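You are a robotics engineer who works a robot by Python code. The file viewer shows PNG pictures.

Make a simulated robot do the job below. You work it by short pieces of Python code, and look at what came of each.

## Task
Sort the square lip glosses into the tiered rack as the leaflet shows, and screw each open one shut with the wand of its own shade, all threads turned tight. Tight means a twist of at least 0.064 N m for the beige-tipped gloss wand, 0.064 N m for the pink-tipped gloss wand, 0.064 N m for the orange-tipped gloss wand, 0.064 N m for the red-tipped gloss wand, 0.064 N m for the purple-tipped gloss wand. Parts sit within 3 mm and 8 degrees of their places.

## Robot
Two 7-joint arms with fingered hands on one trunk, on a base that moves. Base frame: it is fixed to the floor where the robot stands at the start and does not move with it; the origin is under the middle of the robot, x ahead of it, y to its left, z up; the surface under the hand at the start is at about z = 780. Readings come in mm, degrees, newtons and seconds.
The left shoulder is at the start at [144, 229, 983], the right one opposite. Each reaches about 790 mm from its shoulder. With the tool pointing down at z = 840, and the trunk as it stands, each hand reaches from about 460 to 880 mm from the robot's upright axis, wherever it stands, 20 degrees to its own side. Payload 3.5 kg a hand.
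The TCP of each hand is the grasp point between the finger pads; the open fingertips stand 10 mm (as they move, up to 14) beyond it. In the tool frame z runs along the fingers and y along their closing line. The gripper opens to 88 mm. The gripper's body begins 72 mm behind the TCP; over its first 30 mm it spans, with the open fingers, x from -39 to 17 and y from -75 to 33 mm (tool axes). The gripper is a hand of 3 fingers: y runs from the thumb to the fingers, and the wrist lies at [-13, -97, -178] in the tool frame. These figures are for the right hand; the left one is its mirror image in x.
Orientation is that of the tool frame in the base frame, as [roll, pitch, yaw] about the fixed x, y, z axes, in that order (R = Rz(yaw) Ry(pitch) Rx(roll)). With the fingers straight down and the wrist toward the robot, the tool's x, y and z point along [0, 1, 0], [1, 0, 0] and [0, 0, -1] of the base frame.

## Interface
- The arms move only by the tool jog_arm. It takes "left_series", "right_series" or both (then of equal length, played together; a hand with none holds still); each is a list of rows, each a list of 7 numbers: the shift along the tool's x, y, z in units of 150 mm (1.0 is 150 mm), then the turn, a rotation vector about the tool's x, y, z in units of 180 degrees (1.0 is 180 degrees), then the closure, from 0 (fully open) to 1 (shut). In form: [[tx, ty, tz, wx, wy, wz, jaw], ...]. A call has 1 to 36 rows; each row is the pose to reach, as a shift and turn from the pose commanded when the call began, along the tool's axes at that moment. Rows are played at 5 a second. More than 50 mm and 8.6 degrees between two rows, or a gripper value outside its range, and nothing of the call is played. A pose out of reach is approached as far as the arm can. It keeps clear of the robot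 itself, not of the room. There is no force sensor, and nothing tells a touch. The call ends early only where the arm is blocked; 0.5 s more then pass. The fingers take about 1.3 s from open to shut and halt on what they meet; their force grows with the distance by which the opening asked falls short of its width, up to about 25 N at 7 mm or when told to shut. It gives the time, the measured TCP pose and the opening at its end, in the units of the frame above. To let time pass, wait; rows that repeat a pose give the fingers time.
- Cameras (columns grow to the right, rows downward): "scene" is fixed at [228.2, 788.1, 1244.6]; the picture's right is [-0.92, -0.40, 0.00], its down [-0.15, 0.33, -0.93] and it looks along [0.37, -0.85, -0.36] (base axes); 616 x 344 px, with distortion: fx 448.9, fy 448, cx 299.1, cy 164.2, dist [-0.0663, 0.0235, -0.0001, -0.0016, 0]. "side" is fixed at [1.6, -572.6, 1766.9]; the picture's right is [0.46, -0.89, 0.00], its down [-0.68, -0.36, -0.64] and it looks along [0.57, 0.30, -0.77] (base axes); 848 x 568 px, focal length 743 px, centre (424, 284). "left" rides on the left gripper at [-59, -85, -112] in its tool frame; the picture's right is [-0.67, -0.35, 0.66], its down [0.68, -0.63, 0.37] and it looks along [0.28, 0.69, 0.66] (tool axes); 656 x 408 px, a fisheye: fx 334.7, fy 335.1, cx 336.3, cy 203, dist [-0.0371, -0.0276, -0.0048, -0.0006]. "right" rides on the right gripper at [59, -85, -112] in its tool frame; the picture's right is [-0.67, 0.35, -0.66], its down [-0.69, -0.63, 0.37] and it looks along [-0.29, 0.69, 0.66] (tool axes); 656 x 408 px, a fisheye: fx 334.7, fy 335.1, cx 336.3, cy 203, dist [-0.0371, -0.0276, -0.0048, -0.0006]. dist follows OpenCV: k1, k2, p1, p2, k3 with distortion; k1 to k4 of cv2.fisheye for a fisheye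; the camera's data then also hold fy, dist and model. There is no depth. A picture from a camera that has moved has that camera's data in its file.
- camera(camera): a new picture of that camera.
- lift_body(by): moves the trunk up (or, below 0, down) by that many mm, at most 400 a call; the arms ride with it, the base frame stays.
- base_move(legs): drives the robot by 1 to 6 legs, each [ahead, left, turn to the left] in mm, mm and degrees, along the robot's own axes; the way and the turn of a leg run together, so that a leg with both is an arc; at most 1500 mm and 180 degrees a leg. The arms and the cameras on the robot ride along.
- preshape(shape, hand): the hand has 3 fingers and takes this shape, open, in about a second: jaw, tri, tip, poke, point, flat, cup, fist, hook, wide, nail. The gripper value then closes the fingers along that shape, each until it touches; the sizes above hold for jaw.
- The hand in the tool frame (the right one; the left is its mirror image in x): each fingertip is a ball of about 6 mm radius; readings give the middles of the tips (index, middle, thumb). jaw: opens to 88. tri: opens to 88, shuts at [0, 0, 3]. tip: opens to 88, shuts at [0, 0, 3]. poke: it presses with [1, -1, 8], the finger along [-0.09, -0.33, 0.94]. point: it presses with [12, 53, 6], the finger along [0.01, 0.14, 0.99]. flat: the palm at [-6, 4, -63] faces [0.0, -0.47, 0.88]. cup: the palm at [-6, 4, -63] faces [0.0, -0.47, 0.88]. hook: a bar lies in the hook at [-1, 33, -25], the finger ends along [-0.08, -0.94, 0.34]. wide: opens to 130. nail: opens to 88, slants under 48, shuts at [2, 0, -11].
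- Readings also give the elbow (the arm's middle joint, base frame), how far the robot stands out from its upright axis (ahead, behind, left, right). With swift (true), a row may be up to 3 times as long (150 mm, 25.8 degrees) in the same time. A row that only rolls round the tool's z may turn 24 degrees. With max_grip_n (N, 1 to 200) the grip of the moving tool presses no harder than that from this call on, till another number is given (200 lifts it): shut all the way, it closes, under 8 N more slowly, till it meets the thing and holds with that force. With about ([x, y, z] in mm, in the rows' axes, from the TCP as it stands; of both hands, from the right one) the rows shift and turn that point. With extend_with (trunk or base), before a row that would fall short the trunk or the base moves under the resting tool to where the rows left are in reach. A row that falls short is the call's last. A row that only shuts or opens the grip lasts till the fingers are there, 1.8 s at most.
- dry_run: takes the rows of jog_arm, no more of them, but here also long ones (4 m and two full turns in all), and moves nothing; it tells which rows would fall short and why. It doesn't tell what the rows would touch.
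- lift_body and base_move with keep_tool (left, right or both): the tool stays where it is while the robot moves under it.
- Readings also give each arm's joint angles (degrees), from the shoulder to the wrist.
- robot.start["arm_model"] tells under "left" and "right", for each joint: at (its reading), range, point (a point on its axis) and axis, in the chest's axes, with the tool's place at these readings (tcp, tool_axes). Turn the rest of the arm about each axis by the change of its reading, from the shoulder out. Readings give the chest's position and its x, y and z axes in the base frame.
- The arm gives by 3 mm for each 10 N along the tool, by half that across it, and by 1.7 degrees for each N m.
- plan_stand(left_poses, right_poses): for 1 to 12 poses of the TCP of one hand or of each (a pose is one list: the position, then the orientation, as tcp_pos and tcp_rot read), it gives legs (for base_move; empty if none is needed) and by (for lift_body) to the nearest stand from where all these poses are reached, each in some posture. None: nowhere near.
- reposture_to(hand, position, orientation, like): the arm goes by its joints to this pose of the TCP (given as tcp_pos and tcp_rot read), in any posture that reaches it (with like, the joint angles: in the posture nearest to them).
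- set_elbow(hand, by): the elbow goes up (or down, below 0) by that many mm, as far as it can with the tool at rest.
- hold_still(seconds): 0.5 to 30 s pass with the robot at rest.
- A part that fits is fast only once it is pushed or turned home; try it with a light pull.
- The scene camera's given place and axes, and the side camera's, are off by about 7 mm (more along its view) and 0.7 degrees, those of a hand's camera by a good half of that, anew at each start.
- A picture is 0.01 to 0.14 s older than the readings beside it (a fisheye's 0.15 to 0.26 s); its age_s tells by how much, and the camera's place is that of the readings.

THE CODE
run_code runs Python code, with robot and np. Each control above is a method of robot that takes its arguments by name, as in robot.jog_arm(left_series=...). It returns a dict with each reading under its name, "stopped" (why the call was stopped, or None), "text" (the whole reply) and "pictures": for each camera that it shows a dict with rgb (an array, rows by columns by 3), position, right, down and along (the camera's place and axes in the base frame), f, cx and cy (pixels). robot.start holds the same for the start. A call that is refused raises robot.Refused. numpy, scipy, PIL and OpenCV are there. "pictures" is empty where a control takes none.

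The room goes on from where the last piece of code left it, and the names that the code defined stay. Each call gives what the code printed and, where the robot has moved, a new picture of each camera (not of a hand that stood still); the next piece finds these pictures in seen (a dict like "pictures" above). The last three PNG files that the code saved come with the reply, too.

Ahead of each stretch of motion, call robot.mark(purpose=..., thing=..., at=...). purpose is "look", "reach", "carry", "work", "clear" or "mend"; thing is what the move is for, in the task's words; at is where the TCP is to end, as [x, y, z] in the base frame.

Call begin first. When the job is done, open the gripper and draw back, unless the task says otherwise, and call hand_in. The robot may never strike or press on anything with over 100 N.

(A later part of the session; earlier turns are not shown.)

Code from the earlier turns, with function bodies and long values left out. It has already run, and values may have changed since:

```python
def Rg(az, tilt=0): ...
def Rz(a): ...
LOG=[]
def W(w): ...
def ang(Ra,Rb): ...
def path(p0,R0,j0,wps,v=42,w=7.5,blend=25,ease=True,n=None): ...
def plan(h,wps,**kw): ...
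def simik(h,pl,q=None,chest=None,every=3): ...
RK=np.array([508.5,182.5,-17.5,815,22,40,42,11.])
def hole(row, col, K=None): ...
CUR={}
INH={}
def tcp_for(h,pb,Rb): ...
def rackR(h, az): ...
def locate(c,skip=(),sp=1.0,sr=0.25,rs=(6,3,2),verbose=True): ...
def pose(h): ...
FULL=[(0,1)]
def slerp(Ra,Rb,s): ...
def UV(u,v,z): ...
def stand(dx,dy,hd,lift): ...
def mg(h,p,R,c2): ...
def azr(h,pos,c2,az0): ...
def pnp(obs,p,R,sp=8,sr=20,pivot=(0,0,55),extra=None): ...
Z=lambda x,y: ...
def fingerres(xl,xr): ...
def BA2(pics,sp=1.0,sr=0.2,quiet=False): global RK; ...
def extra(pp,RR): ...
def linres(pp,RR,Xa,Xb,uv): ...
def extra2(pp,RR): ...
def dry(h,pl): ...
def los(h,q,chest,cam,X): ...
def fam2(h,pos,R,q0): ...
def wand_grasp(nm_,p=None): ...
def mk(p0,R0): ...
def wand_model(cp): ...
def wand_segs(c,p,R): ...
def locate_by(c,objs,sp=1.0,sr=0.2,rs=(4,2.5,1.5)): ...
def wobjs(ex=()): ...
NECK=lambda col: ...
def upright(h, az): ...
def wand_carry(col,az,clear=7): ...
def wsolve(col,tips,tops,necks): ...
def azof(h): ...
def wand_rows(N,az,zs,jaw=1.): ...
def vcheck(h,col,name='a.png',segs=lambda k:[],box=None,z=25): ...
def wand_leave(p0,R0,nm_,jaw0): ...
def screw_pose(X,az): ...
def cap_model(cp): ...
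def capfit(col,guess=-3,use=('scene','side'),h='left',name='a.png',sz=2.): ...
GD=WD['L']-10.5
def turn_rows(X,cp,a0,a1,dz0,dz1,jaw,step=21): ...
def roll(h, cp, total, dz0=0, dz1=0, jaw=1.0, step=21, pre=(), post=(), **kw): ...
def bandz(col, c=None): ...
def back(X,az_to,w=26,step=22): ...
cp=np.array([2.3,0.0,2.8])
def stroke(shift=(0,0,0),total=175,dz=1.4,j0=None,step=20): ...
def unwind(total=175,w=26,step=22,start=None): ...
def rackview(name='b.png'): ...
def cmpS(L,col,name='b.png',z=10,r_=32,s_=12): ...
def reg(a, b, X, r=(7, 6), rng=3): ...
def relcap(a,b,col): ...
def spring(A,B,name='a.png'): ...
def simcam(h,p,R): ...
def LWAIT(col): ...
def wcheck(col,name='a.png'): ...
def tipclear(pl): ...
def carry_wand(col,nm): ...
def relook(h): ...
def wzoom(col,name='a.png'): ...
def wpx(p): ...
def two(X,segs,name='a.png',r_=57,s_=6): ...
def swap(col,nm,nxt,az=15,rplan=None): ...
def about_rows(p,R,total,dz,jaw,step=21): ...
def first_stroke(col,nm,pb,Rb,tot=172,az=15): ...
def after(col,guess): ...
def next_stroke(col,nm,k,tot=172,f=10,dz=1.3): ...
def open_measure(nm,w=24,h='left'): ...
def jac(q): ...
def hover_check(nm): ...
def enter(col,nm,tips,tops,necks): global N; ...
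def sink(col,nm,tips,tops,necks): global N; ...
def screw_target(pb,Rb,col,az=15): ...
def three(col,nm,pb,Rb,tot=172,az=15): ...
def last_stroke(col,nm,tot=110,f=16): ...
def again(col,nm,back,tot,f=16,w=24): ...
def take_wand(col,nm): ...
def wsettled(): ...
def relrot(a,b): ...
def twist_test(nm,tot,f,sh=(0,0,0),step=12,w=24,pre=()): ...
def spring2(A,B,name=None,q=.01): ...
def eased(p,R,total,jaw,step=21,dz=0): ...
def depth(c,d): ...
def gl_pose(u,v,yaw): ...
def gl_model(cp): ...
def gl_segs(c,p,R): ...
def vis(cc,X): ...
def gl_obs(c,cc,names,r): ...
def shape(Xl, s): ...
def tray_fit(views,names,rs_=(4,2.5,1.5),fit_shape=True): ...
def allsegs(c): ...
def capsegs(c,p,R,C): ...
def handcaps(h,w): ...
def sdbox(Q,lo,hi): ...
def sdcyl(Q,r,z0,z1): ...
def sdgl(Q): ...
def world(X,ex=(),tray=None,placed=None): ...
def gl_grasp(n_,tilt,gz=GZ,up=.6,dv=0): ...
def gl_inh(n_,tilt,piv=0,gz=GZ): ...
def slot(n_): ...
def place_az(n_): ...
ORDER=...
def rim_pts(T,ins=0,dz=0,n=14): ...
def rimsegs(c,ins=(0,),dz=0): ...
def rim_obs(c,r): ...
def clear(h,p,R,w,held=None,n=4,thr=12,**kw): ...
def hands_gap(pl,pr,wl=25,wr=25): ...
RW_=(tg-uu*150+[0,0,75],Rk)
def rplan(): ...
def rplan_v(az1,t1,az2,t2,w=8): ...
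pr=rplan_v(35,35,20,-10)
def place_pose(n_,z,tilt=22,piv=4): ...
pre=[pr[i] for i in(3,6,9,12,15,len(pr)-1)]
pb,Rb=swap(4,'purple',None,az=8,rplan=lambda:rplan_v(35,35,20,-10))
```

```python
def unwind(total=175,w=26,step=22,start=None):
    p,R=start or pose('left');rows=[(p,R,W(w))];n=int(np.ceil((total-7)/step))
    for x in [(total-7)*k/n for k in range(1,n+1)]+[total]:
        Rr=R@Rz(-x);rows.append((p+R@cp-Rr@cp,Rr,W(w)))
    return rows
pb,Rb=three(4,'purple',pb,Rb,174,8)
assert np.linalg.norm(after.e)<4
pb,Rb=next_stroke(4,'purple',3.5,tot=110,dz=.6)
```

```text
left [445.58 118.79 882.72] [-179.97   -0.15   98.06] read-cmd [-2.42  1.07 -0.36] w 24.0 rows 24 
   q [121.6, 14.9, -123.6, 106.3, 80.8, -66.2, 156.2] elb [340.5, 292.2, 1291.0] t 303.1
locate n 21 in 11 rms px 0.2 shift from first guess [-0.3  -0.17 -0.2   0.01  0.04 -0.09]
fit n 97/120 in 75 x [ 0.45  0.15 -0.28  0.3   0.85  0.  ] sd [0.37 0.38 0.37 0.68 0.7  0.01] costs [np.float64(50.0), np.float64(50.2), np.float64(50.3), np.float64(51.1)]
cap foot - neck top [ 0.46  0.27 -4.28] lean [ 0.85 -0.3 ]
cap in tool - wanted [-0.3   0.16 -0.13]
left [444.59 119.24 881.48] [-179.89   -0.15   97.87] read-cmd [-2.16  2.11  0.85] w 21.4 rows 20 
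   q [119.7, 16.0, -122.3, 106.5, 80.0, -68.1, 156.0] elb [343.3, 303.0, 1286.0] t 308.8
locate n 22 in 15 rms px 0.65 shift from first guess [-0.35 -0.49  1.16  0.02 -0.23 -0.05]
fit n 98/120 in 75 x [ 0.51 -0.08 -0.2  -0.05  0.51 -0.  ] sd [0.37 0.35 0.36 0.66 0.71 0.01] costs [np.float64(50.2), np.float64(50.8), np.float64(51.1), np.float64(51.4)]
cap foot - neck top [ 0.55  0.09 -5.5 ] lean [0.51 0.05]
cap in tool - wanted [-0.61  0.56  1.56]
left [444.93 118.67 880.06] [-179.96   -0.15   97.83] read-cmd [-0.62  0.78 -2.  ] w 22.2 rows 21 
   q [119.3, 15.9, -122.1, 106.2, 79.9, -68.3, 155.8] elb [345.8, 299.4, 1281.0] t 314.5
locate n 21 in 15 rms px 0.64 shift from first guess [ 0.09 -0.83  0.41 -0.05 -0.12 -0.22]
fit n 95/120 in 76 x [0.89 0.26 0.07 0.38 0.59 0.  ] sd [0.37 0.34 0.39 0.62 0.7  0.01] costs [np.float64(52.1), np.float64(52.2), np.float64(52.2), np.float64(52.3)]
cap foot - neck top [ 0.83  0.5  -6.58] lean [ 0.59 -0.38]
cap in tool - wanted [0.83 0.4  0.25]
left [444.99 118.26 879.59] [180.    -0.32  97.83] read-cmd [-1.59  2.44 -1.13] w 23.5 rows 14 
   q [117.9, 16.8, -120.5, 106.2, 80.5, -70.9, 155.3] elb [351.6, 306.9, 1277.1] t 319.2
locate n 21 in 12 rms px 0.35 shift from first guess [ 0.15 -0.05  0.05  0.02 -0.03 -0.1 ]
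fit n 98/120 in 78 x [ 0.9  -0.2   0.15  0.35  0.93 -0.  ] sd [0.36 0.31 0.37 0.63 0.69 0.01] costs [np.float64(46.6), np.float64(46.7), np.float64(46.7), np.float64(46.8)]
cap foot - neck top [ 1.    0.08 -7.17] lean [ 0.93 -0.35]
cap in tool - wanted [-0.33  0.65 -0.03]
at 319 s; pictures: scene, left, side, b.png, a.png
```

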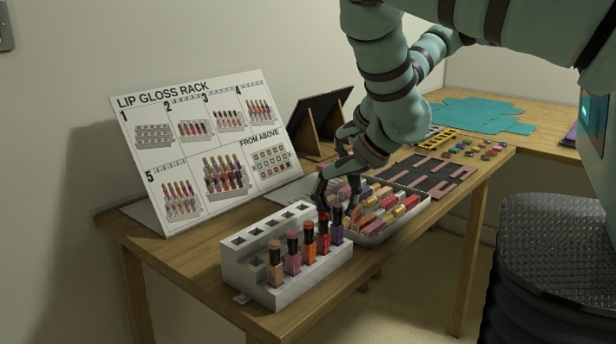

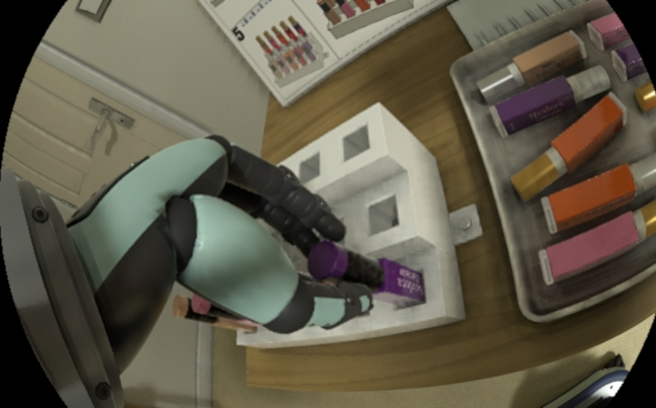

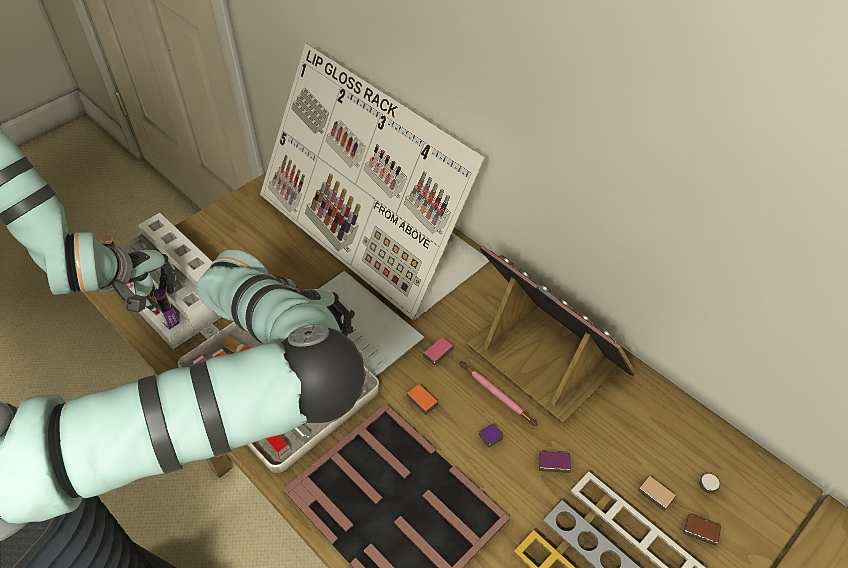

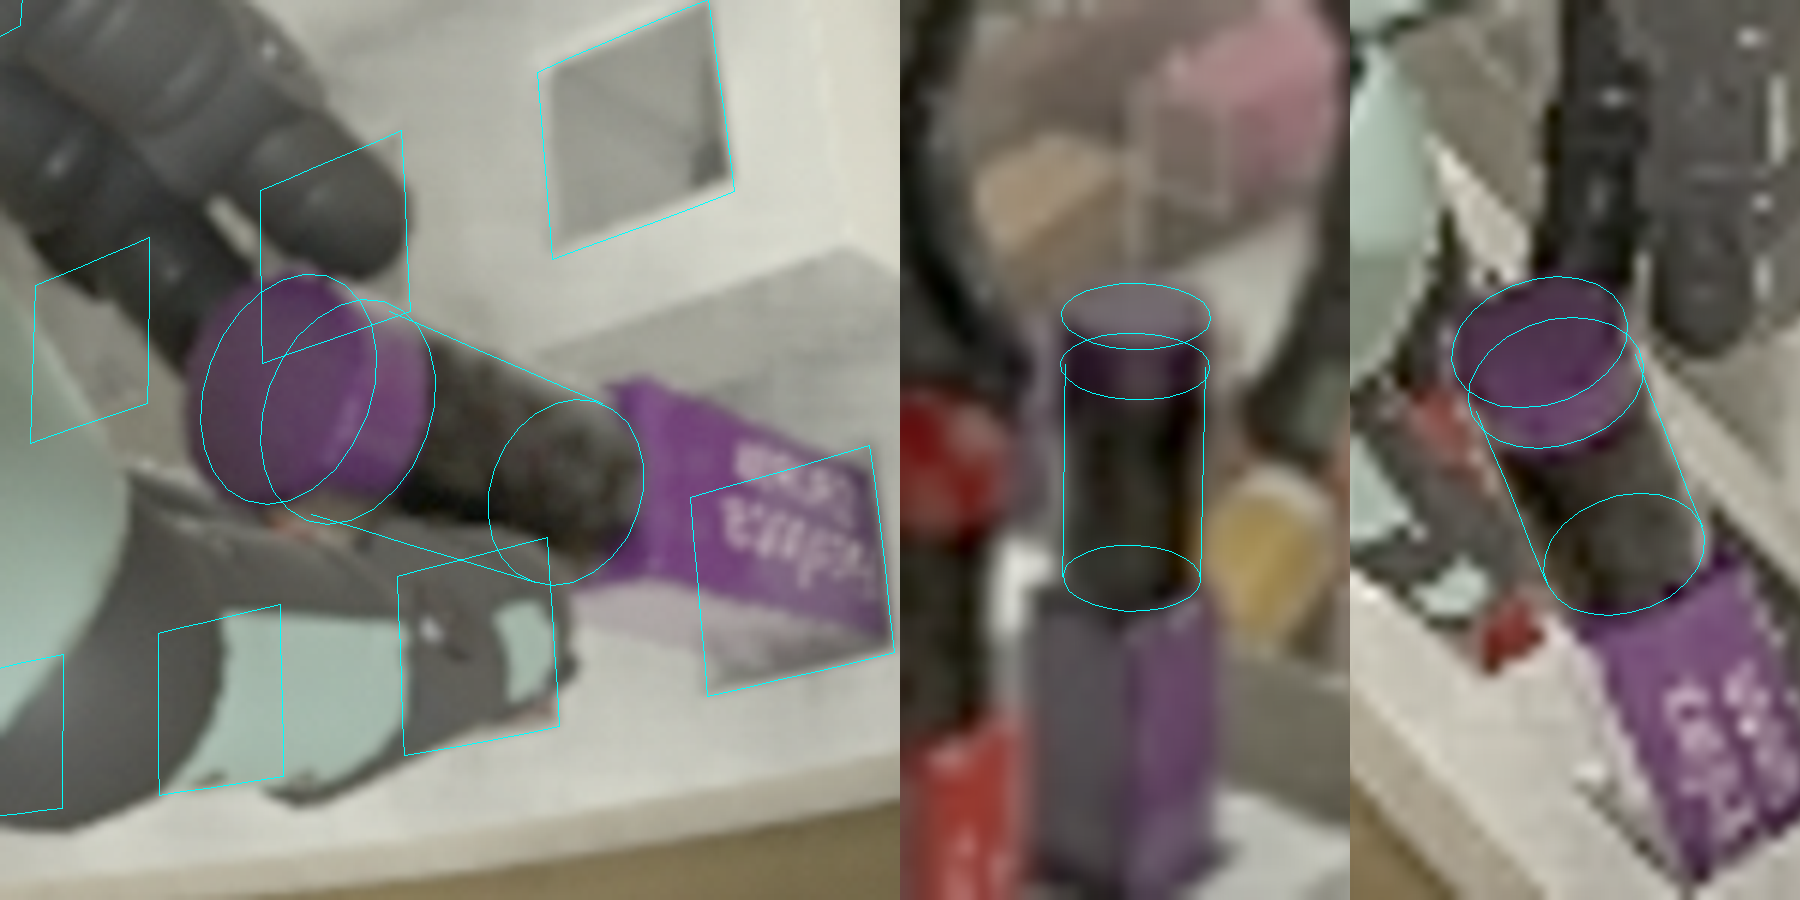

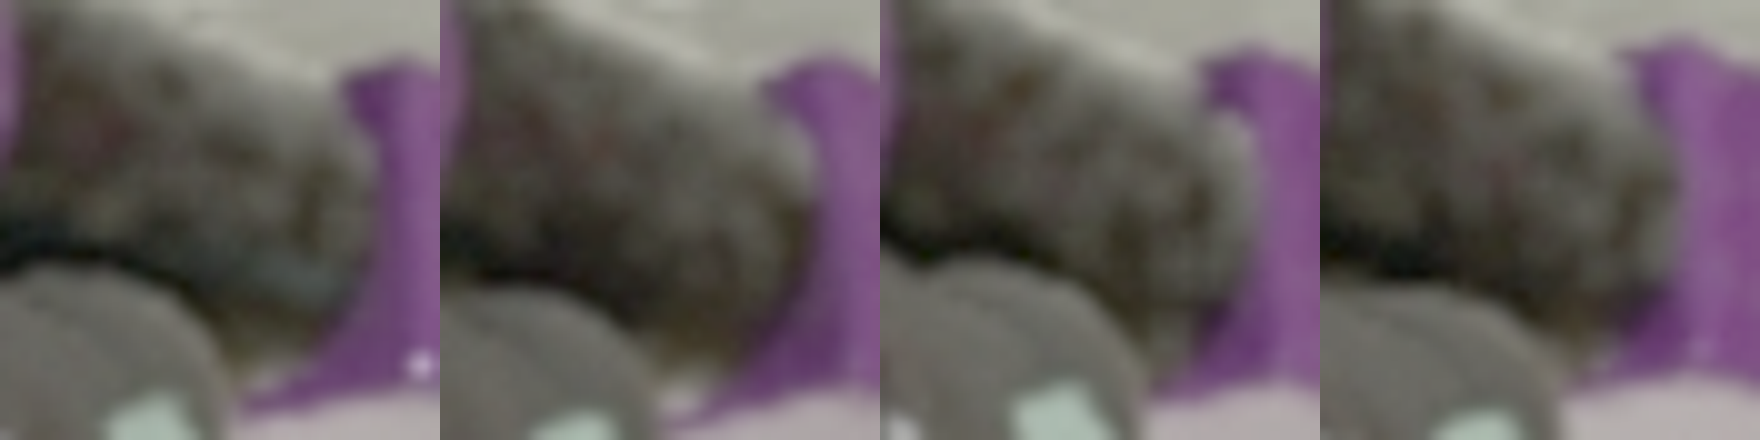

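```python
A9,B9=twist_test('purple',42,21,step=14,w=25);spring2(A9,B9)
```

```text
left [443.45 118.71 879.41] [-179.71   -0.28   55.9 ] read-cmd [-0.51  0.44 -0.56] w 9.2 rows 4 
   q [113.1, 29.3, -121.8, 111.3, 47.3, -44.4, 120.3] elb [357.2, 376.6, 1273.0] t 321.3
tips [[-5.7, 8.4, 2.0], [9.8, 11.7, 2.9], [-4.1, -8.3, 2.3]] 9.6
stale part: n 400 med px 0.037084654193705546 tcp shift [-0.19 -0.17 -0.02] turn deg x100 [ 5.26 -3.76 10.43] sd [0.55 0.48 0.43] twist Nm -0.061
[[-6.1, 17.3, 2.8], [9.2, 17.7, 2.1], [-0.9, -19.2, 2.0]] [ 0.1  0.1 -0.1  0.  -0.1  0.3 -0.2]
n 400 med px 0.04278128869358966 tcp shift [0.3  0.04 0.37] turn deg x100 [ -1.46   4.37 -15.57] sd [0.56 0.53 0.44] twist Nm 0.092
load deflection in tool axes: mm [-0.2  -0.22  0.37] deg x100 [ -2.7    3.55 -15.61]
near 575 far 5 med px 0.044 load mm [-0.26 -0.24  0.33] deg x100 [ -1.33   4.61 -15.57] sd [0.24 0.31 0.19] twist Nm 0.088
at 323 s; pictures: scene, left, side, a.png
```

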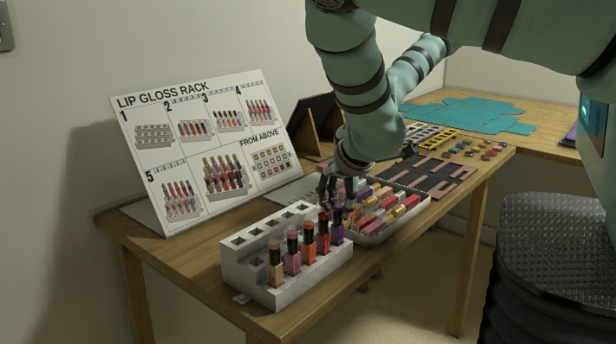

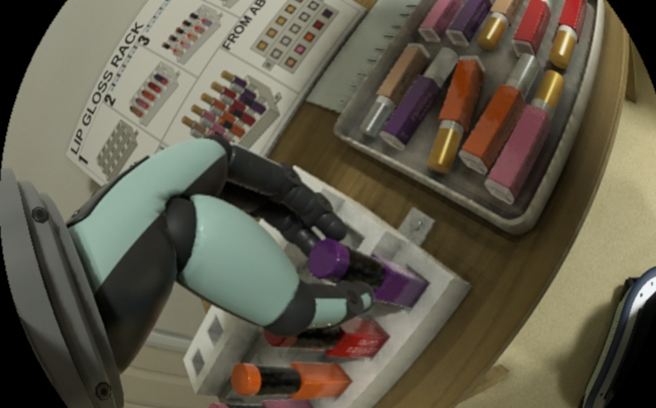

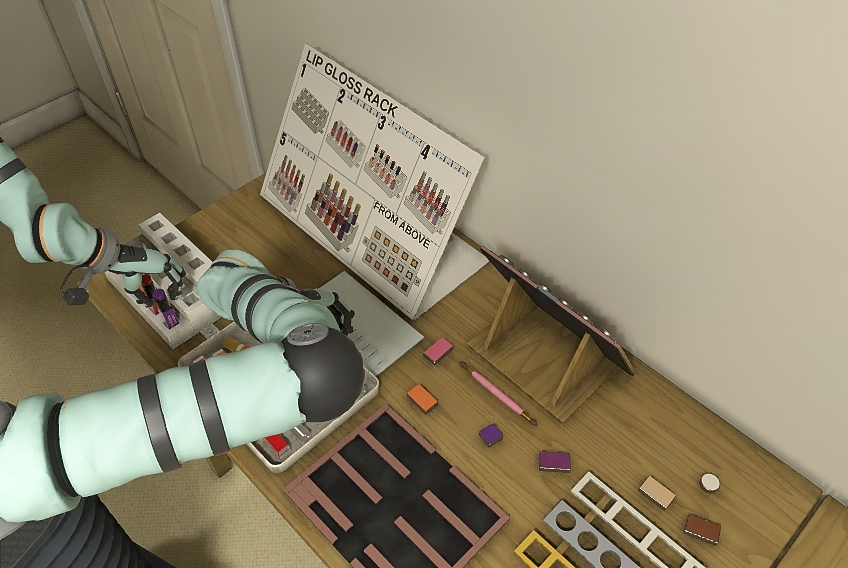

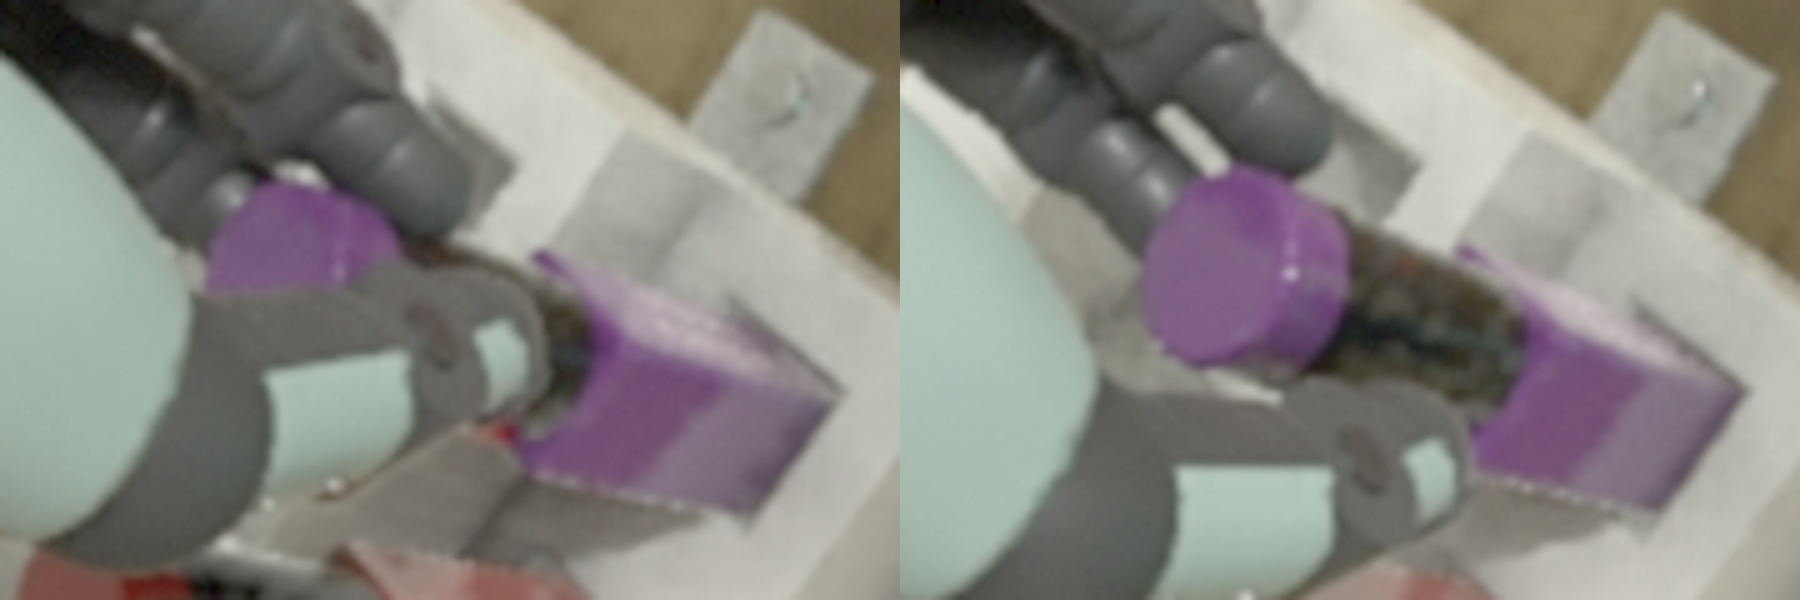

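```python
def prove(col,nm,az=10,f=20):
    locate(CUR['left'],skip=FULL);p0,R0=pose('left');R1=Rg(az);X=NECK(col)+Rz(RK[2])@np.array([.7,.3,0])+[0,0,-7.1+GD];p1=X-R1@cp
    pre=plan('left',[(p0+[0,0,24],slerp(R0,R1,.1),None,16),(p1+[0,0,25],slerp(R0,R1,.95),None,26),(p1,R1,None,13)],blend=7,w=8.2)
    print('clearance',min([c_[0] for p,R,_ in pre for c_ in clear('left',p,R,25,thr=99,n=1,tray=[])]))
    A,B=twist_test(nm,42,f,step=14,w=25,pre=pre);spring2(A,B);return A,B
A10,B10=prove(2,'orange')
```

```text
locate n 18 in 12 rms px 0.23 shift from first guess [ 0.55 -0.21 -0.45 -0.17 -0.01 -0.14]
clearance 2.4
left [467.86 195.99 880.23] [179.98  -0.11  58.07] read-cmd [-0.15  3.31  0.99] w 7.5 rows 14 
   q [108.9, 43.3, -122.9, 114.5, 42.4, -40.9, 112.2] elb [344.8, 452.0, 1268.4] t 327.4
tips [[-8.2, 8.4, 3.6], [8.7, 7.4, 3.1], [-4.4, -12.4, 1.6]] 7.5
stale part: n 400 med px 0.0934574264465482 tcp shift [0.1  0.03 0.11] turn deg x100 [ -6.97  42.7  -21.7 ] sd [0.8  0.66 0.51] twist Nm 0.128
[[-5.5, 18.7, 3.6], [9.9, 19.2, 2.7], [-1.5, -18.6, 2.1]] [-0.1  0.  -0.1 -0.1 -0.1  0.4 -0.2]
n 400 med px 0.0741238730885243 tcp shift [-0.61 -0.03 -0.41] turn deg x100 [ -3.13  14.76 -18.79] sd [0.74 0.56 0.51] twist Nm 0.111
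load deflection in tool axes: mm [ 0.34  0.5  -0.41] deg x100 [-10.81  10.46 -18.82]
near 418 far 7 med px 0.053 load mm [ 0.31  0.49 -0.48] deg x100 [-10.    10.51 -19.  ] sd [0.47 1.06 0.85] twist Nm 0.119
at 329 s; pictures: scene, left, side, a.png
```

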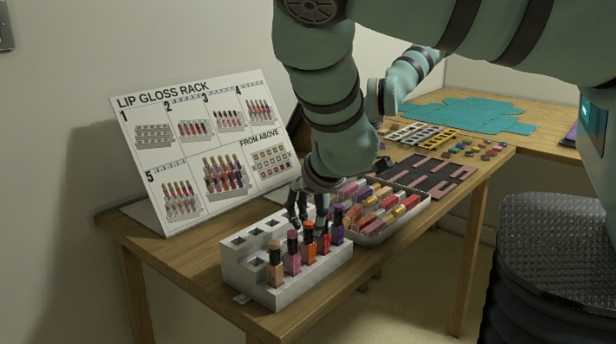

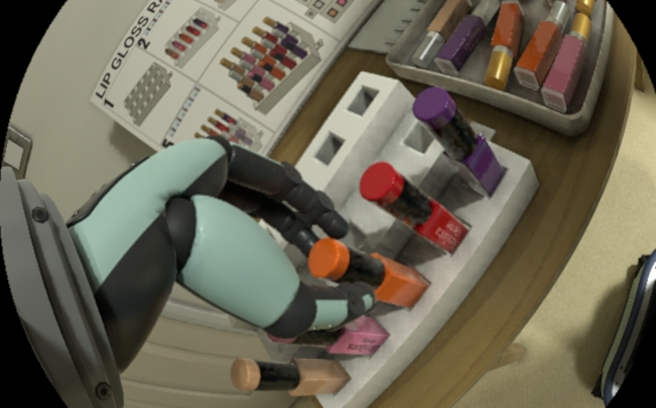

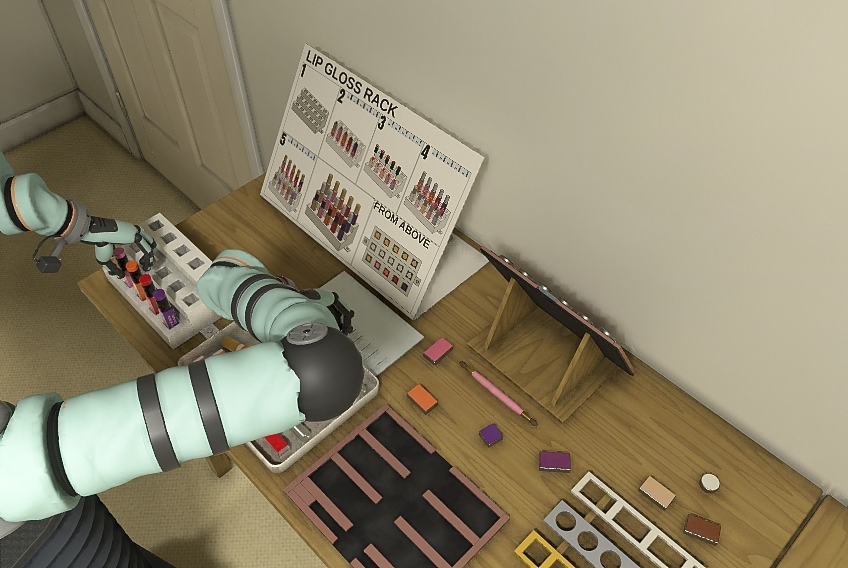

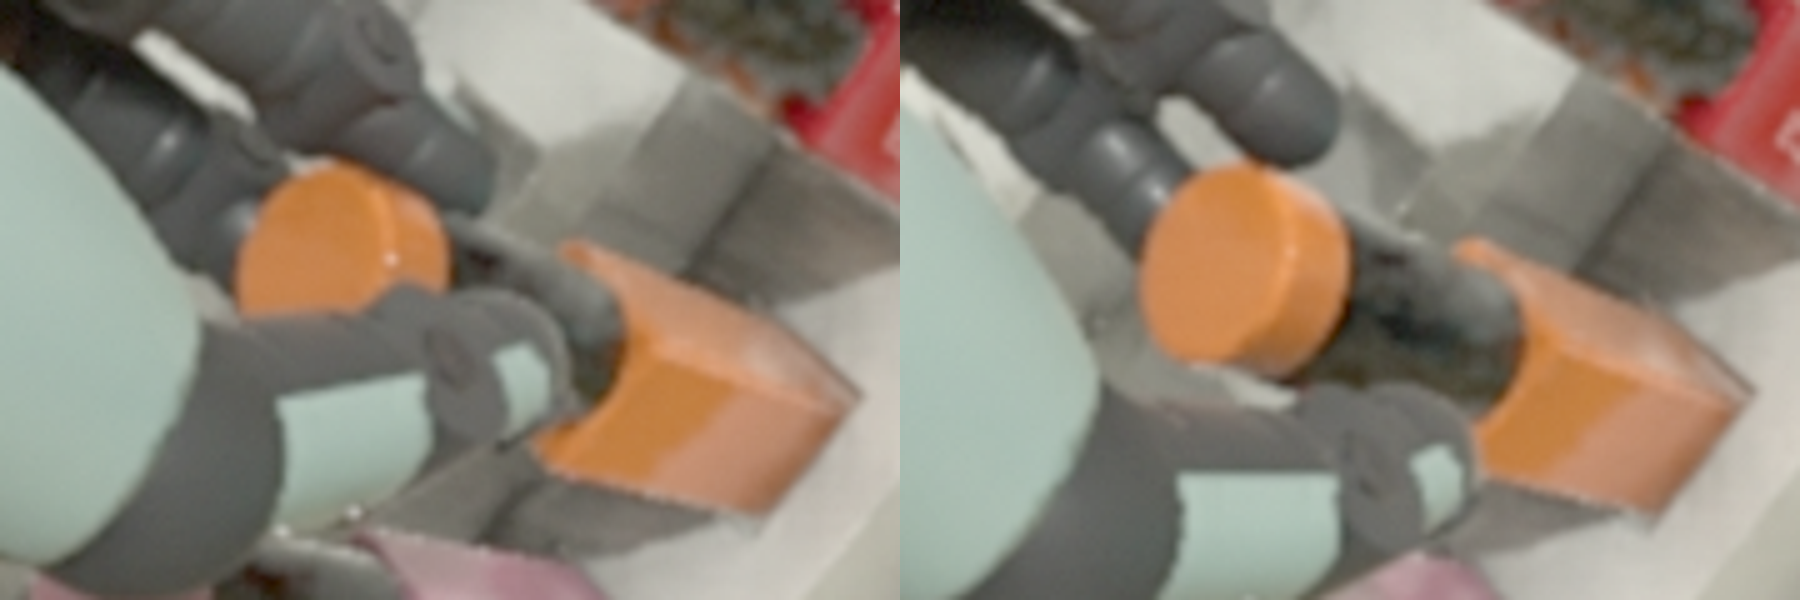

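```python
import inspect
A,B=prove(1,'pink')
```

```text
locate n 25 in 17 rms px 0.39 shift from first guess [ 0.04 -0.19 -0.22 -0.23 -0.04  0.06]
clearance 2.6
left [479.3  231.77 880.31] [179.9   -0.04  57.96] read-cmd [-1.85 -2.2   1.4 ] w 6.4 rows 14 
   q [109.0, 48.4, -125.9, 114.4, 38.3, -35.2, 109.1] elb [334.2, 480.1, 1275.3] t 333.9
tips [[-4.5, 3.5, 2.5], [10.2, 7.2, 2.4], [-4.0, -2.3, -0.6]] 4.0
stale part: n 400 med px 0.07107580950470549 tcp shift [ 0.08 -0.77 -0.53] turn deg x100 [-13.86   5.62  -7.49] sd [0.76 0.58 0.52] twist Nm 0.044
[[-5.8, 17.5, 4.4], [8.6, 18.9, 4.0], [-0.3, -20.3, 3.1]] [ 0.   0.1 -0.1  0.   0.  -0.1  0. ]
n 400 med px 0.1643791290646135 tcp shift [0.72 2.56 0.15] turn deg x100 [ 5.25  4.93 16.37] sd [1.02 0.8  0.71] twist Nm -0.096
load deflection in tool axes: mm [-2.55  0.75  0.15] deg x100 [-6.96 -1.87 16.36]
near 329 far 11 med px 0.054 load mm [-2.29  0.88 -0.19] deg x100 [-1.01 -3.23 24.15] sd [0.36 0.9  0.67] twist Nm -0.129
at 336 s; pictures: scene, left, side, a.png
```

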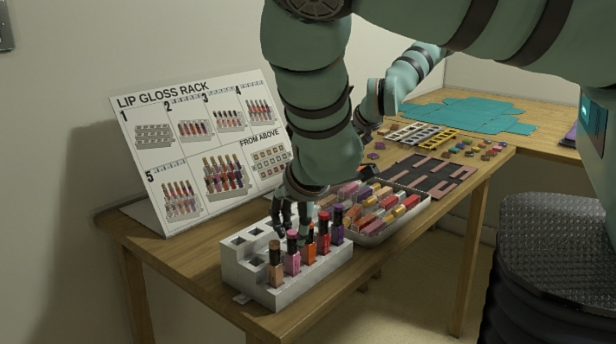

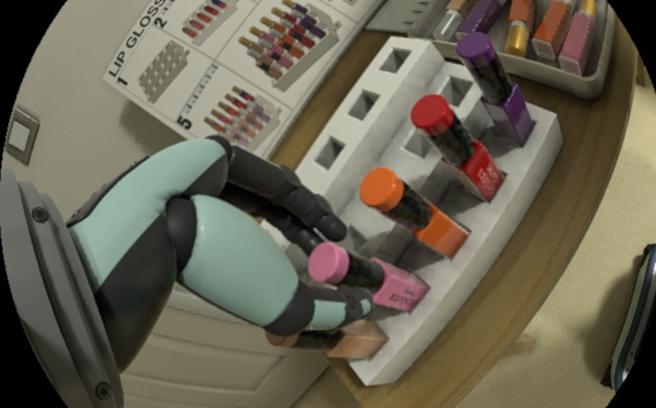

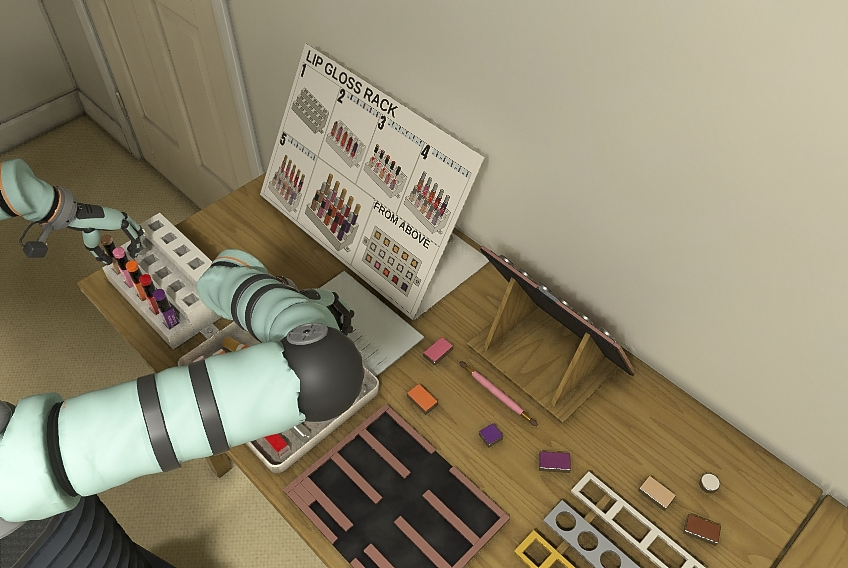

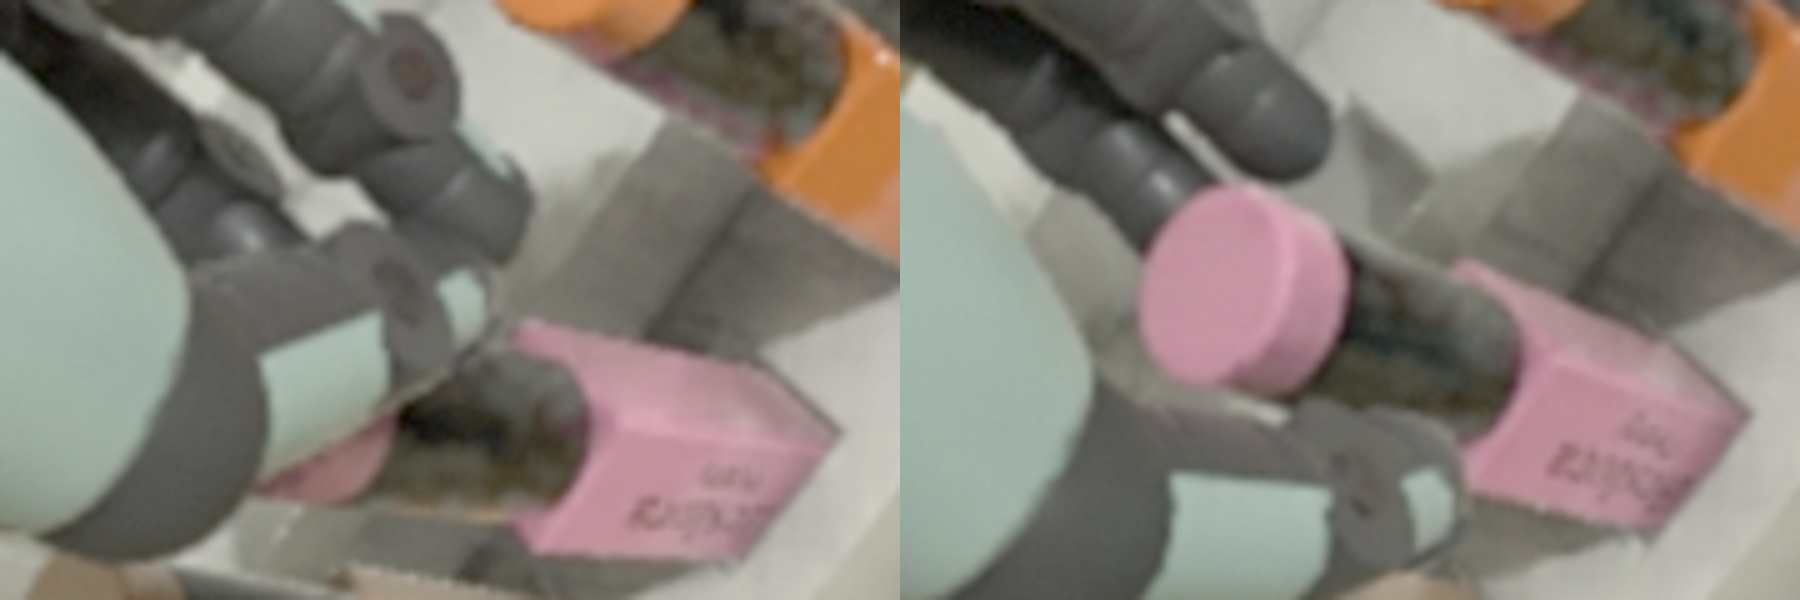

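```python
print(len(LOG))
for i,(d,r) in enumerate(LOG):
    if 'left' in d and i>len(LOG)-50:
        rows=d['left'];p,R,j=rows[-1]
        col=int(np.argmin([np.linalg.norm((NECK(c)-p)[:2]) for c in range(5)]))
        k=[n for n,x in enumerate(rows) if x[2]>=.99]
        tw=(azof(rows[k[0]][1])-azof(R)) if k else 0
        print(i,'t',r['t'],'col',col,'jaw',round(j,2),'turn',round(tw),'z',round(p[2],1),'w',r['left_grip_width'],r['left_fingertips'],'e',np.round(R.T@(np.array(r['left_tcp_pos'])-p),1))
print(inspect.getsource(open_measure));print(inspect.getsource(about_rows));print(cp,GD)
capfit(1)
```

```text
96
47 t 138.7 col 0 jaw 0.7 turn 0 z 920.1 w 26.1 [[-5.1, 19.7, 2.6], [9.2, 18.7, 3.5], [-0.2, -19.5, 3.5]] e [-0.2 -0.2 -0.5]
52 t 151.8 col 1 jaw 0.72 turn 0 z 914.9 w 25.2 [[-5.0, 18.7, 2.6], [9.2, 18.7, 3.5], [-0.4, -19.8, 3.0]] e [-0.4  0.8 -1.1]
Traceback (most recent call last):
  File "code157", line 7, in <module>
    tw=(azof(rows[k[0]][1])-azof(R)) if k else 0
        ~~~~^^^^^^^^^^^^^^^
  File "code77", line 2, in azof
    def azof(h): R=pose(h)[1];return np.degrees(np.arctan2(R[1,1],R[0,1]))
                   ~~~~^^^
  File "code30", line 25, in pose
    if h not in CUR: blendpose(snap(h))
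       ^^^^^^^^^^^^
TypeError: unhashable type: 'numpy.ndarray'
at 336 s; pictures: none, as the robot has not moved
```

```python
azR=lambda R:np.degrees(np.arctan2(R[1,1],R[0,1]))
for i,(d,r) in enumerate(LOG):
    if 'left' in d and i>50:
        rows=d['left'];p,R,j=rows[-1]
        col=int(np.argmin([np.linalg.norm((NECK(c)-p)[:2]) for c in range(5)]))
        k=[n for n,x in enumerate(rows) if x[2]>=.99]
        tw=(azR(rows[k[0]][1])-azR(R)) if k else 0
        print(i,'t',r['t'],'col',col,'jaw',round(j,2),'turn',round(tw),'n',len(k),'z',round(p[2],1),'w',r['left_grip_width'],r['left_fingertips'],'e',np.round(R.T@(np.array(r['left_tcp_pos'])-p),1))
print(cp,GD)
capfit(1)
```

```text
52 t 151.8 col 1 jaw 0.72 turn 0 n 0 z 914.9 w 25.2 [[-5.0, 18.7, 2.6], [9.2, 18.7, 3.5], [-0.4, -19.8, 3.0]] e [-0.4  0.8 -1.1]
53 t 158.6 col 1 jaw 0.73 turn 0 n 10 z 882.7 w 23.2 [[-5.0, 18.3, 4.4], [8.9, 18.4, 3.4], [0.3, -19.7, 1.7]] e [ 2.3 -2.5 -1.2]
54 t 164.3 col 1 jaw 0.73 turn 0 n 10 z 881.9 w 22.4 [[-5.0, 18.3, 4.4], [10.1, 17.0, 3.0], [-0.2, -19.0, 3.1]] e [ 1.5 -0.8  0.5]
55 t 169.9 col 1 jaw 0.73 turn 0 n 10 z 880.1 w 24.4 [[-5.4, 17.9, 2.6], [10.1, 17.0, 3.0], [0.0, -17.2, 1.8]] e [ 1.3 -1.1  0.1]
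56 t 172.2 col 1 jaw 1.0 turn 110 n 7 z 879.4 w 8.7 [[-5.1, 3.9, 1.7], [9.9, 10.1, 4.2], [-4.2, -10.4, 0.6]] e [-2.2 -1.  -0.7]
57 t 177.7 col 0 jaw 0.73 turn 0 n 0 z 920.1 w 23.0 [[-4.5, 18.5, 3.1], [8.7, 18.2, 4.0], [0.0, -19.2, 2.5]] e [ 2.4 -0.4  0.5]
62 t 191.8 col 2 jaw 0.72 turn 0 n 0 z 914.9 w 23.0 [[-4.5, 18.5, 3.1], [8.7, 18.2, 4.0], [0.0, -19.2, 2.5]] e [-0.6  0.2 -0.8]
63 t 198.8 col 2 jaw 0.73 turn 0 n 10 z 882.5 w 23.5 [[-6.0, 18.1, 3.3], [9.6, 16.9, 2.7], [0.0, -18.1, 3.4]] e [ 2.2 -1.7 -0.6]
64 t 204.6 col 2 jaw 0.73 turn 0 n 10 z 881.1 w 25.2 [[-5.1, 16.3, 3.0], [10.4, 17.8, 3.2], [0.4, -17.2, 2.9]] e [ 0.8 -0.6 -0.3]
65 t 210.5 col 2 jaw 0.73 turn 0 n 10 z 880.2 w 25.9 [[-5.1, 18.0, 2.9], [9.9, 19.5, 3.3], [-0.5, -18.8, 3.0]] e [ 1.8 -3.6  0.8]
66 t 212.9 col 2 jaw 1.0 turn 114 n 7 z 880.3 w 12.2 [[-5.1, 9.6, 2.6], [10.3, 11.5, 3.3], [-2.4, -9.9, 2.2]] e [-1.2 -0.9 -0.4]
67 t 218.3 col 2 jaw 1.0 turn 110 n 7 z 880.6 w 5.7 [[-5.4, 14.8, 4.8], [9.5, 2.2, 0.4], [-13.0, -1.5, -1.2]] e [0.6 0.6 0.1]
68 t 223.6 col 0 jaw 0.72 turn 0 n 0 z 910.4 w 25.3 [[-4.3, 18.1, 2.3], [10.6, 18.4, 4.2], [-0.8, -19.2, 2.4]] e [ 0.1  1.9 -1.5]
69 t 226.8 col 0 jaw 1.0 turn 85 n 6 z 879.7 w 5.2 [[-5.2, 4.0, 2.5], [10.9, 6.6, 2.4], [-6.8, -3.3, 0.1]] e [-1.1  0.5  1.4]
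70 t 231.4 col 0 jaw 0.74 turn 0 n 0 z 920.1 w 24.2 [[-4.9, 17.8, 2.4], [8.4, 17.5, 3.1], [-0.1, -17.5, 1.7]] e [ 0.1  0.2 -0.6]
75 t 249.0 col 3 jaw 0.72 turn 0 n 0 z 914.9 w 25.6 [[-4.9, 19.2, 3.2], [8.9, 19.1, 3.1], [0.0, -19.1, 1.9]] e [0.9 0.8 0.8]
76 t 255.5 col 3 jaw 0.73 turn 0 n 10 z 882.2 w 23.2 [[-4.9, 17.7, 5.1], [8.6, 17.1, 3.3], [0.4, -17.9, 2.4]] e [ 0.9 -0.5 -0.2]
77 t 261.4 col 3 jaw 0.73 turn 0 n 10 z 881.3 w 24.6 [[-5.2, 18.1, 3.2], [9.3, 18.4, 3.3], [-0.1, -19.9, 2.1]] e [ 3.  -0.1 -0.7]
78 t 266.9 col 3 jaw 0.73 turn 0 n 10 z 880.0 w 23.9 [[-5.2, 18.1, 3.2], [9.2, 16.6, 3.3], [0.7, -17.7, 1.4]] e [ 2.4 -0.5  0.5]
79 t 269.5 col 3 jaw 1.0 turn 133 n 8 z 878.4 w 8.1 [[-8.9, 12.3, 4.1], [9.3, 2.1, 0.0], [-5.9, -10.0, 1.0]] e [-1.6 -1.8 -0.3]
80 t 272.8 col 3 jaw 1.0 turn 36 n 4 z 879.5 w 10.7 [[-5.5, 11.6, 4.1], [8.5, 9.4, 2.6], [-3.8, -12.3, 2.2]] e [0.6 1.1 0.4]
81 t 277.1 col 3 jaw 0.73 turn 0 n 0 z 879.2 w 24.7 [[-5.2, 17.5, 4.1], [9.0, 17.8, 2.6], [-0.2, -19.6, 2.4]] e [ 0.5 -1.3 -0.4]
82 t 278.9 col 3 jaw 1.0 turn 36 n 4 z 881.4 w 11.0 [[-5.4, 7.6, 3.6], [9.3, 9.6, 3.0], [-5.5, -10.5, 1.4]] e [ 0.4 -1.   2.6]
83 t 283.5 col 1 jaw 0.73 turn 0 n 0 z 920.1 w 23.7 [[-5.2, 19.2, 3.7], [9.3, 17.6, 3.1], [0.1, -18.3, 2.2]] e [ 0.6 -0.5  0.5]
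88 t 296.4 col 4 jaw 0.72 turn 0 n 0 z 914.9 w 24.7 [[-4.5, 19.0, 3.4], [9.4, 17.9, 4.0], [0.1, -18.3, 2.2]] e [-0.   0.3 -1.4]
89 t 303.1 col 4 jaw 0.73 turn 0 n 10 z 882.8 w 24.0 [[-4.9, 18.7, 3.4], [9.4, 17.9, 4.0], [-0.3, -18.1, 2.2]] e [ 1.6 -2.1  0.4]
90 t 308.8 col 4 jaw 0.73 turn 0 n 10 z 881.2 w 21.4 [[-4.9, 18.7, 3.4], [10.5, 18.0, 3.9], [-0.5, -19.3, 3.1]] e [ 2.5 -1.8 -1.1]
91 t 314.5 col 4 jaw 0.73 turn 0 n 10 z 880.7 w 22.2 [[-4.5, 17.9, 3.0], [9.0, 18.4, 3.5], [-0.5, -19.3, 3.1]] e [1.5 0.5 1.8]
92 t 319.2 col 4 jaw 0.73 turn 0 n 7 z 880.0 w 23.5 [[-4.5, 17.9, 3.0], [9.0, 18.4, 3.5], [-0.5, -19.3, 3.1]] e [ 2.5 -1.7  1.1]
93 t 321.3 col 4 jaw 1.0 turn 42 n 4 z 879.7 w 9.2 [[-0.6, 11.1, 2.2], [11.6, 10.4, 2.8], [-3.7, -9.1, 2.5]] e [ 0.4 -1.4  0.3]
94 t 327.4 col 2 jaw 1.0 turn 42 n 4 z 879.8 w 7.5 [[-8.2, 8.4, 3.6], [8.7, 7.4, 3.1], [-4.4, -12.4, 1.6]] e [ 2.8 -2.  -0.6]
95 t 333.9 col 1 jaw 1.0 turn 42 n 4 z 879.8 w 6.4 [[-9.1, 0.2, 1.1], [10.2, 8.3, 2.4], [-3.6, -4.8, 0.5]] e [-2.7 -0.4 -0.7]
[2.3 0.  2.8] 24.0
locate n 33 in 24 rms px 0.32 shift from first guess [ 0.55 -0.71  0.39 -0.11 -0.3  -0.04]
fit n 94/120 in 78 x [ 1.    0.56 -3.41 -0.37  0.46 -0.  ] sd [0.34 0.3  0.34 0.64 0.67 0.01] costs [np.float64(54.0), np.float64(54.0), np.float64(54.0), np.float64(54.1)]
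cap foot - neck top [ 0.82  0.88 -6.41] lean [0.46 0.37]
at 336 s; pictures: a.png
```

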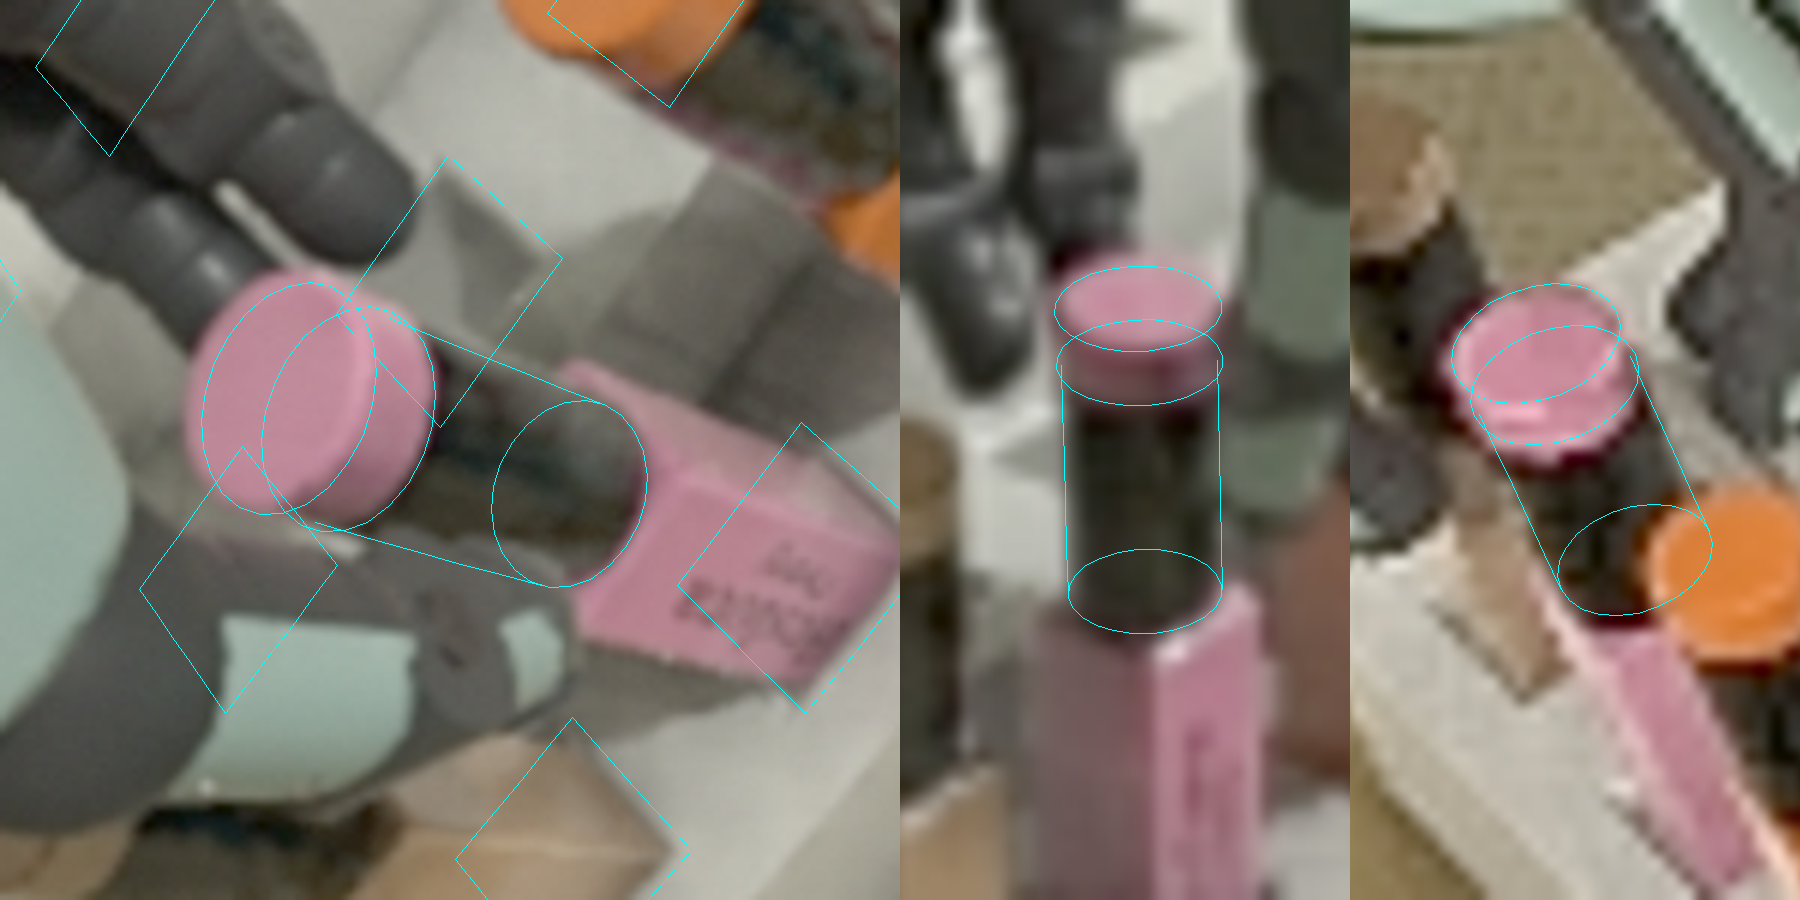

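```python
p0,R0=pose('left');R1=Rg(2);X=NECK(1)+Rz(RK[2])@np.array([.8,.8,0])+[0,0,-7.1+GD];p1=X-R1@cp
pre=[(p0+(p1-p0)*k/2,slerp(R0,R1,k/2),W(25)) for k in(1,2)]+[(p1,R1,W(25))]
print(p0,p1,ang(R0,R1),[clear('left',p,R,25,thr=99,n=1,tray=[]) for p,R,_ in pre])
A,B=twist_test('pink',32,20,step=11,w=25,pre=pre);spring2(A,B)
```

```text
[480.68 232.56 880.74] [481.49 232.64 879.81] 33.97916222598252 [[(2.1, 'thumb tip', 'in01')], [(2.3, 'thumb tip', 'in01')], [(2.3, 'thumb tip', 'in01')]]
left [480.31 233.08 879.94] [-179.86   -0.06   59.91] read-cmd [0.15 0.4  0.38] w 8.8 rows 7 
   q [108.2, 48.7, -124.4, 114.3, 41.6, -37.4, 108.1] elb [336.7, 484.2, 1268.4] t 338.8
tips [[-5.0, 5.1, 1.7], [10.4, 11.0, 3.5], [-0.6, -9.9, 1.9]] 8.8
stale part: n 400 med px 0.08236541137378595 tcp shift [-0.36 -0.33  0.12] turn deg x100 [-1.33  0.38 17.55] sd [0.81 0.61 0.55] twist Nm -0.103
[[-5.5, 17.7, 2.8], [9.7, 18.2, 3.0], [0.3, -18.5, 2.4]] [ 0.   0.   0.   0.   0.   0.1 -0.1]
n 400 med px 0.07434307358430203 tcp shift [ 0.01  0.43 -0.13] turn deg x100 [ 2.36  4.93 -6.58] sd [0.69 0.53 0.5 ] twist Nm 0.039
load deflection in tool axes: mm [-0.38  0.2  -0.13] deg x100 [-5.45  0.38 -6.59]
near 316 far 9 med px 0.039 load mm [-0.36  0.24 -0.15] deg x100 [-5.18  1.02 -5.67] sd [0.42 0.34 0.43] twist Nm 0.037
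at 341 s; pictures: scene, side, a.png
```

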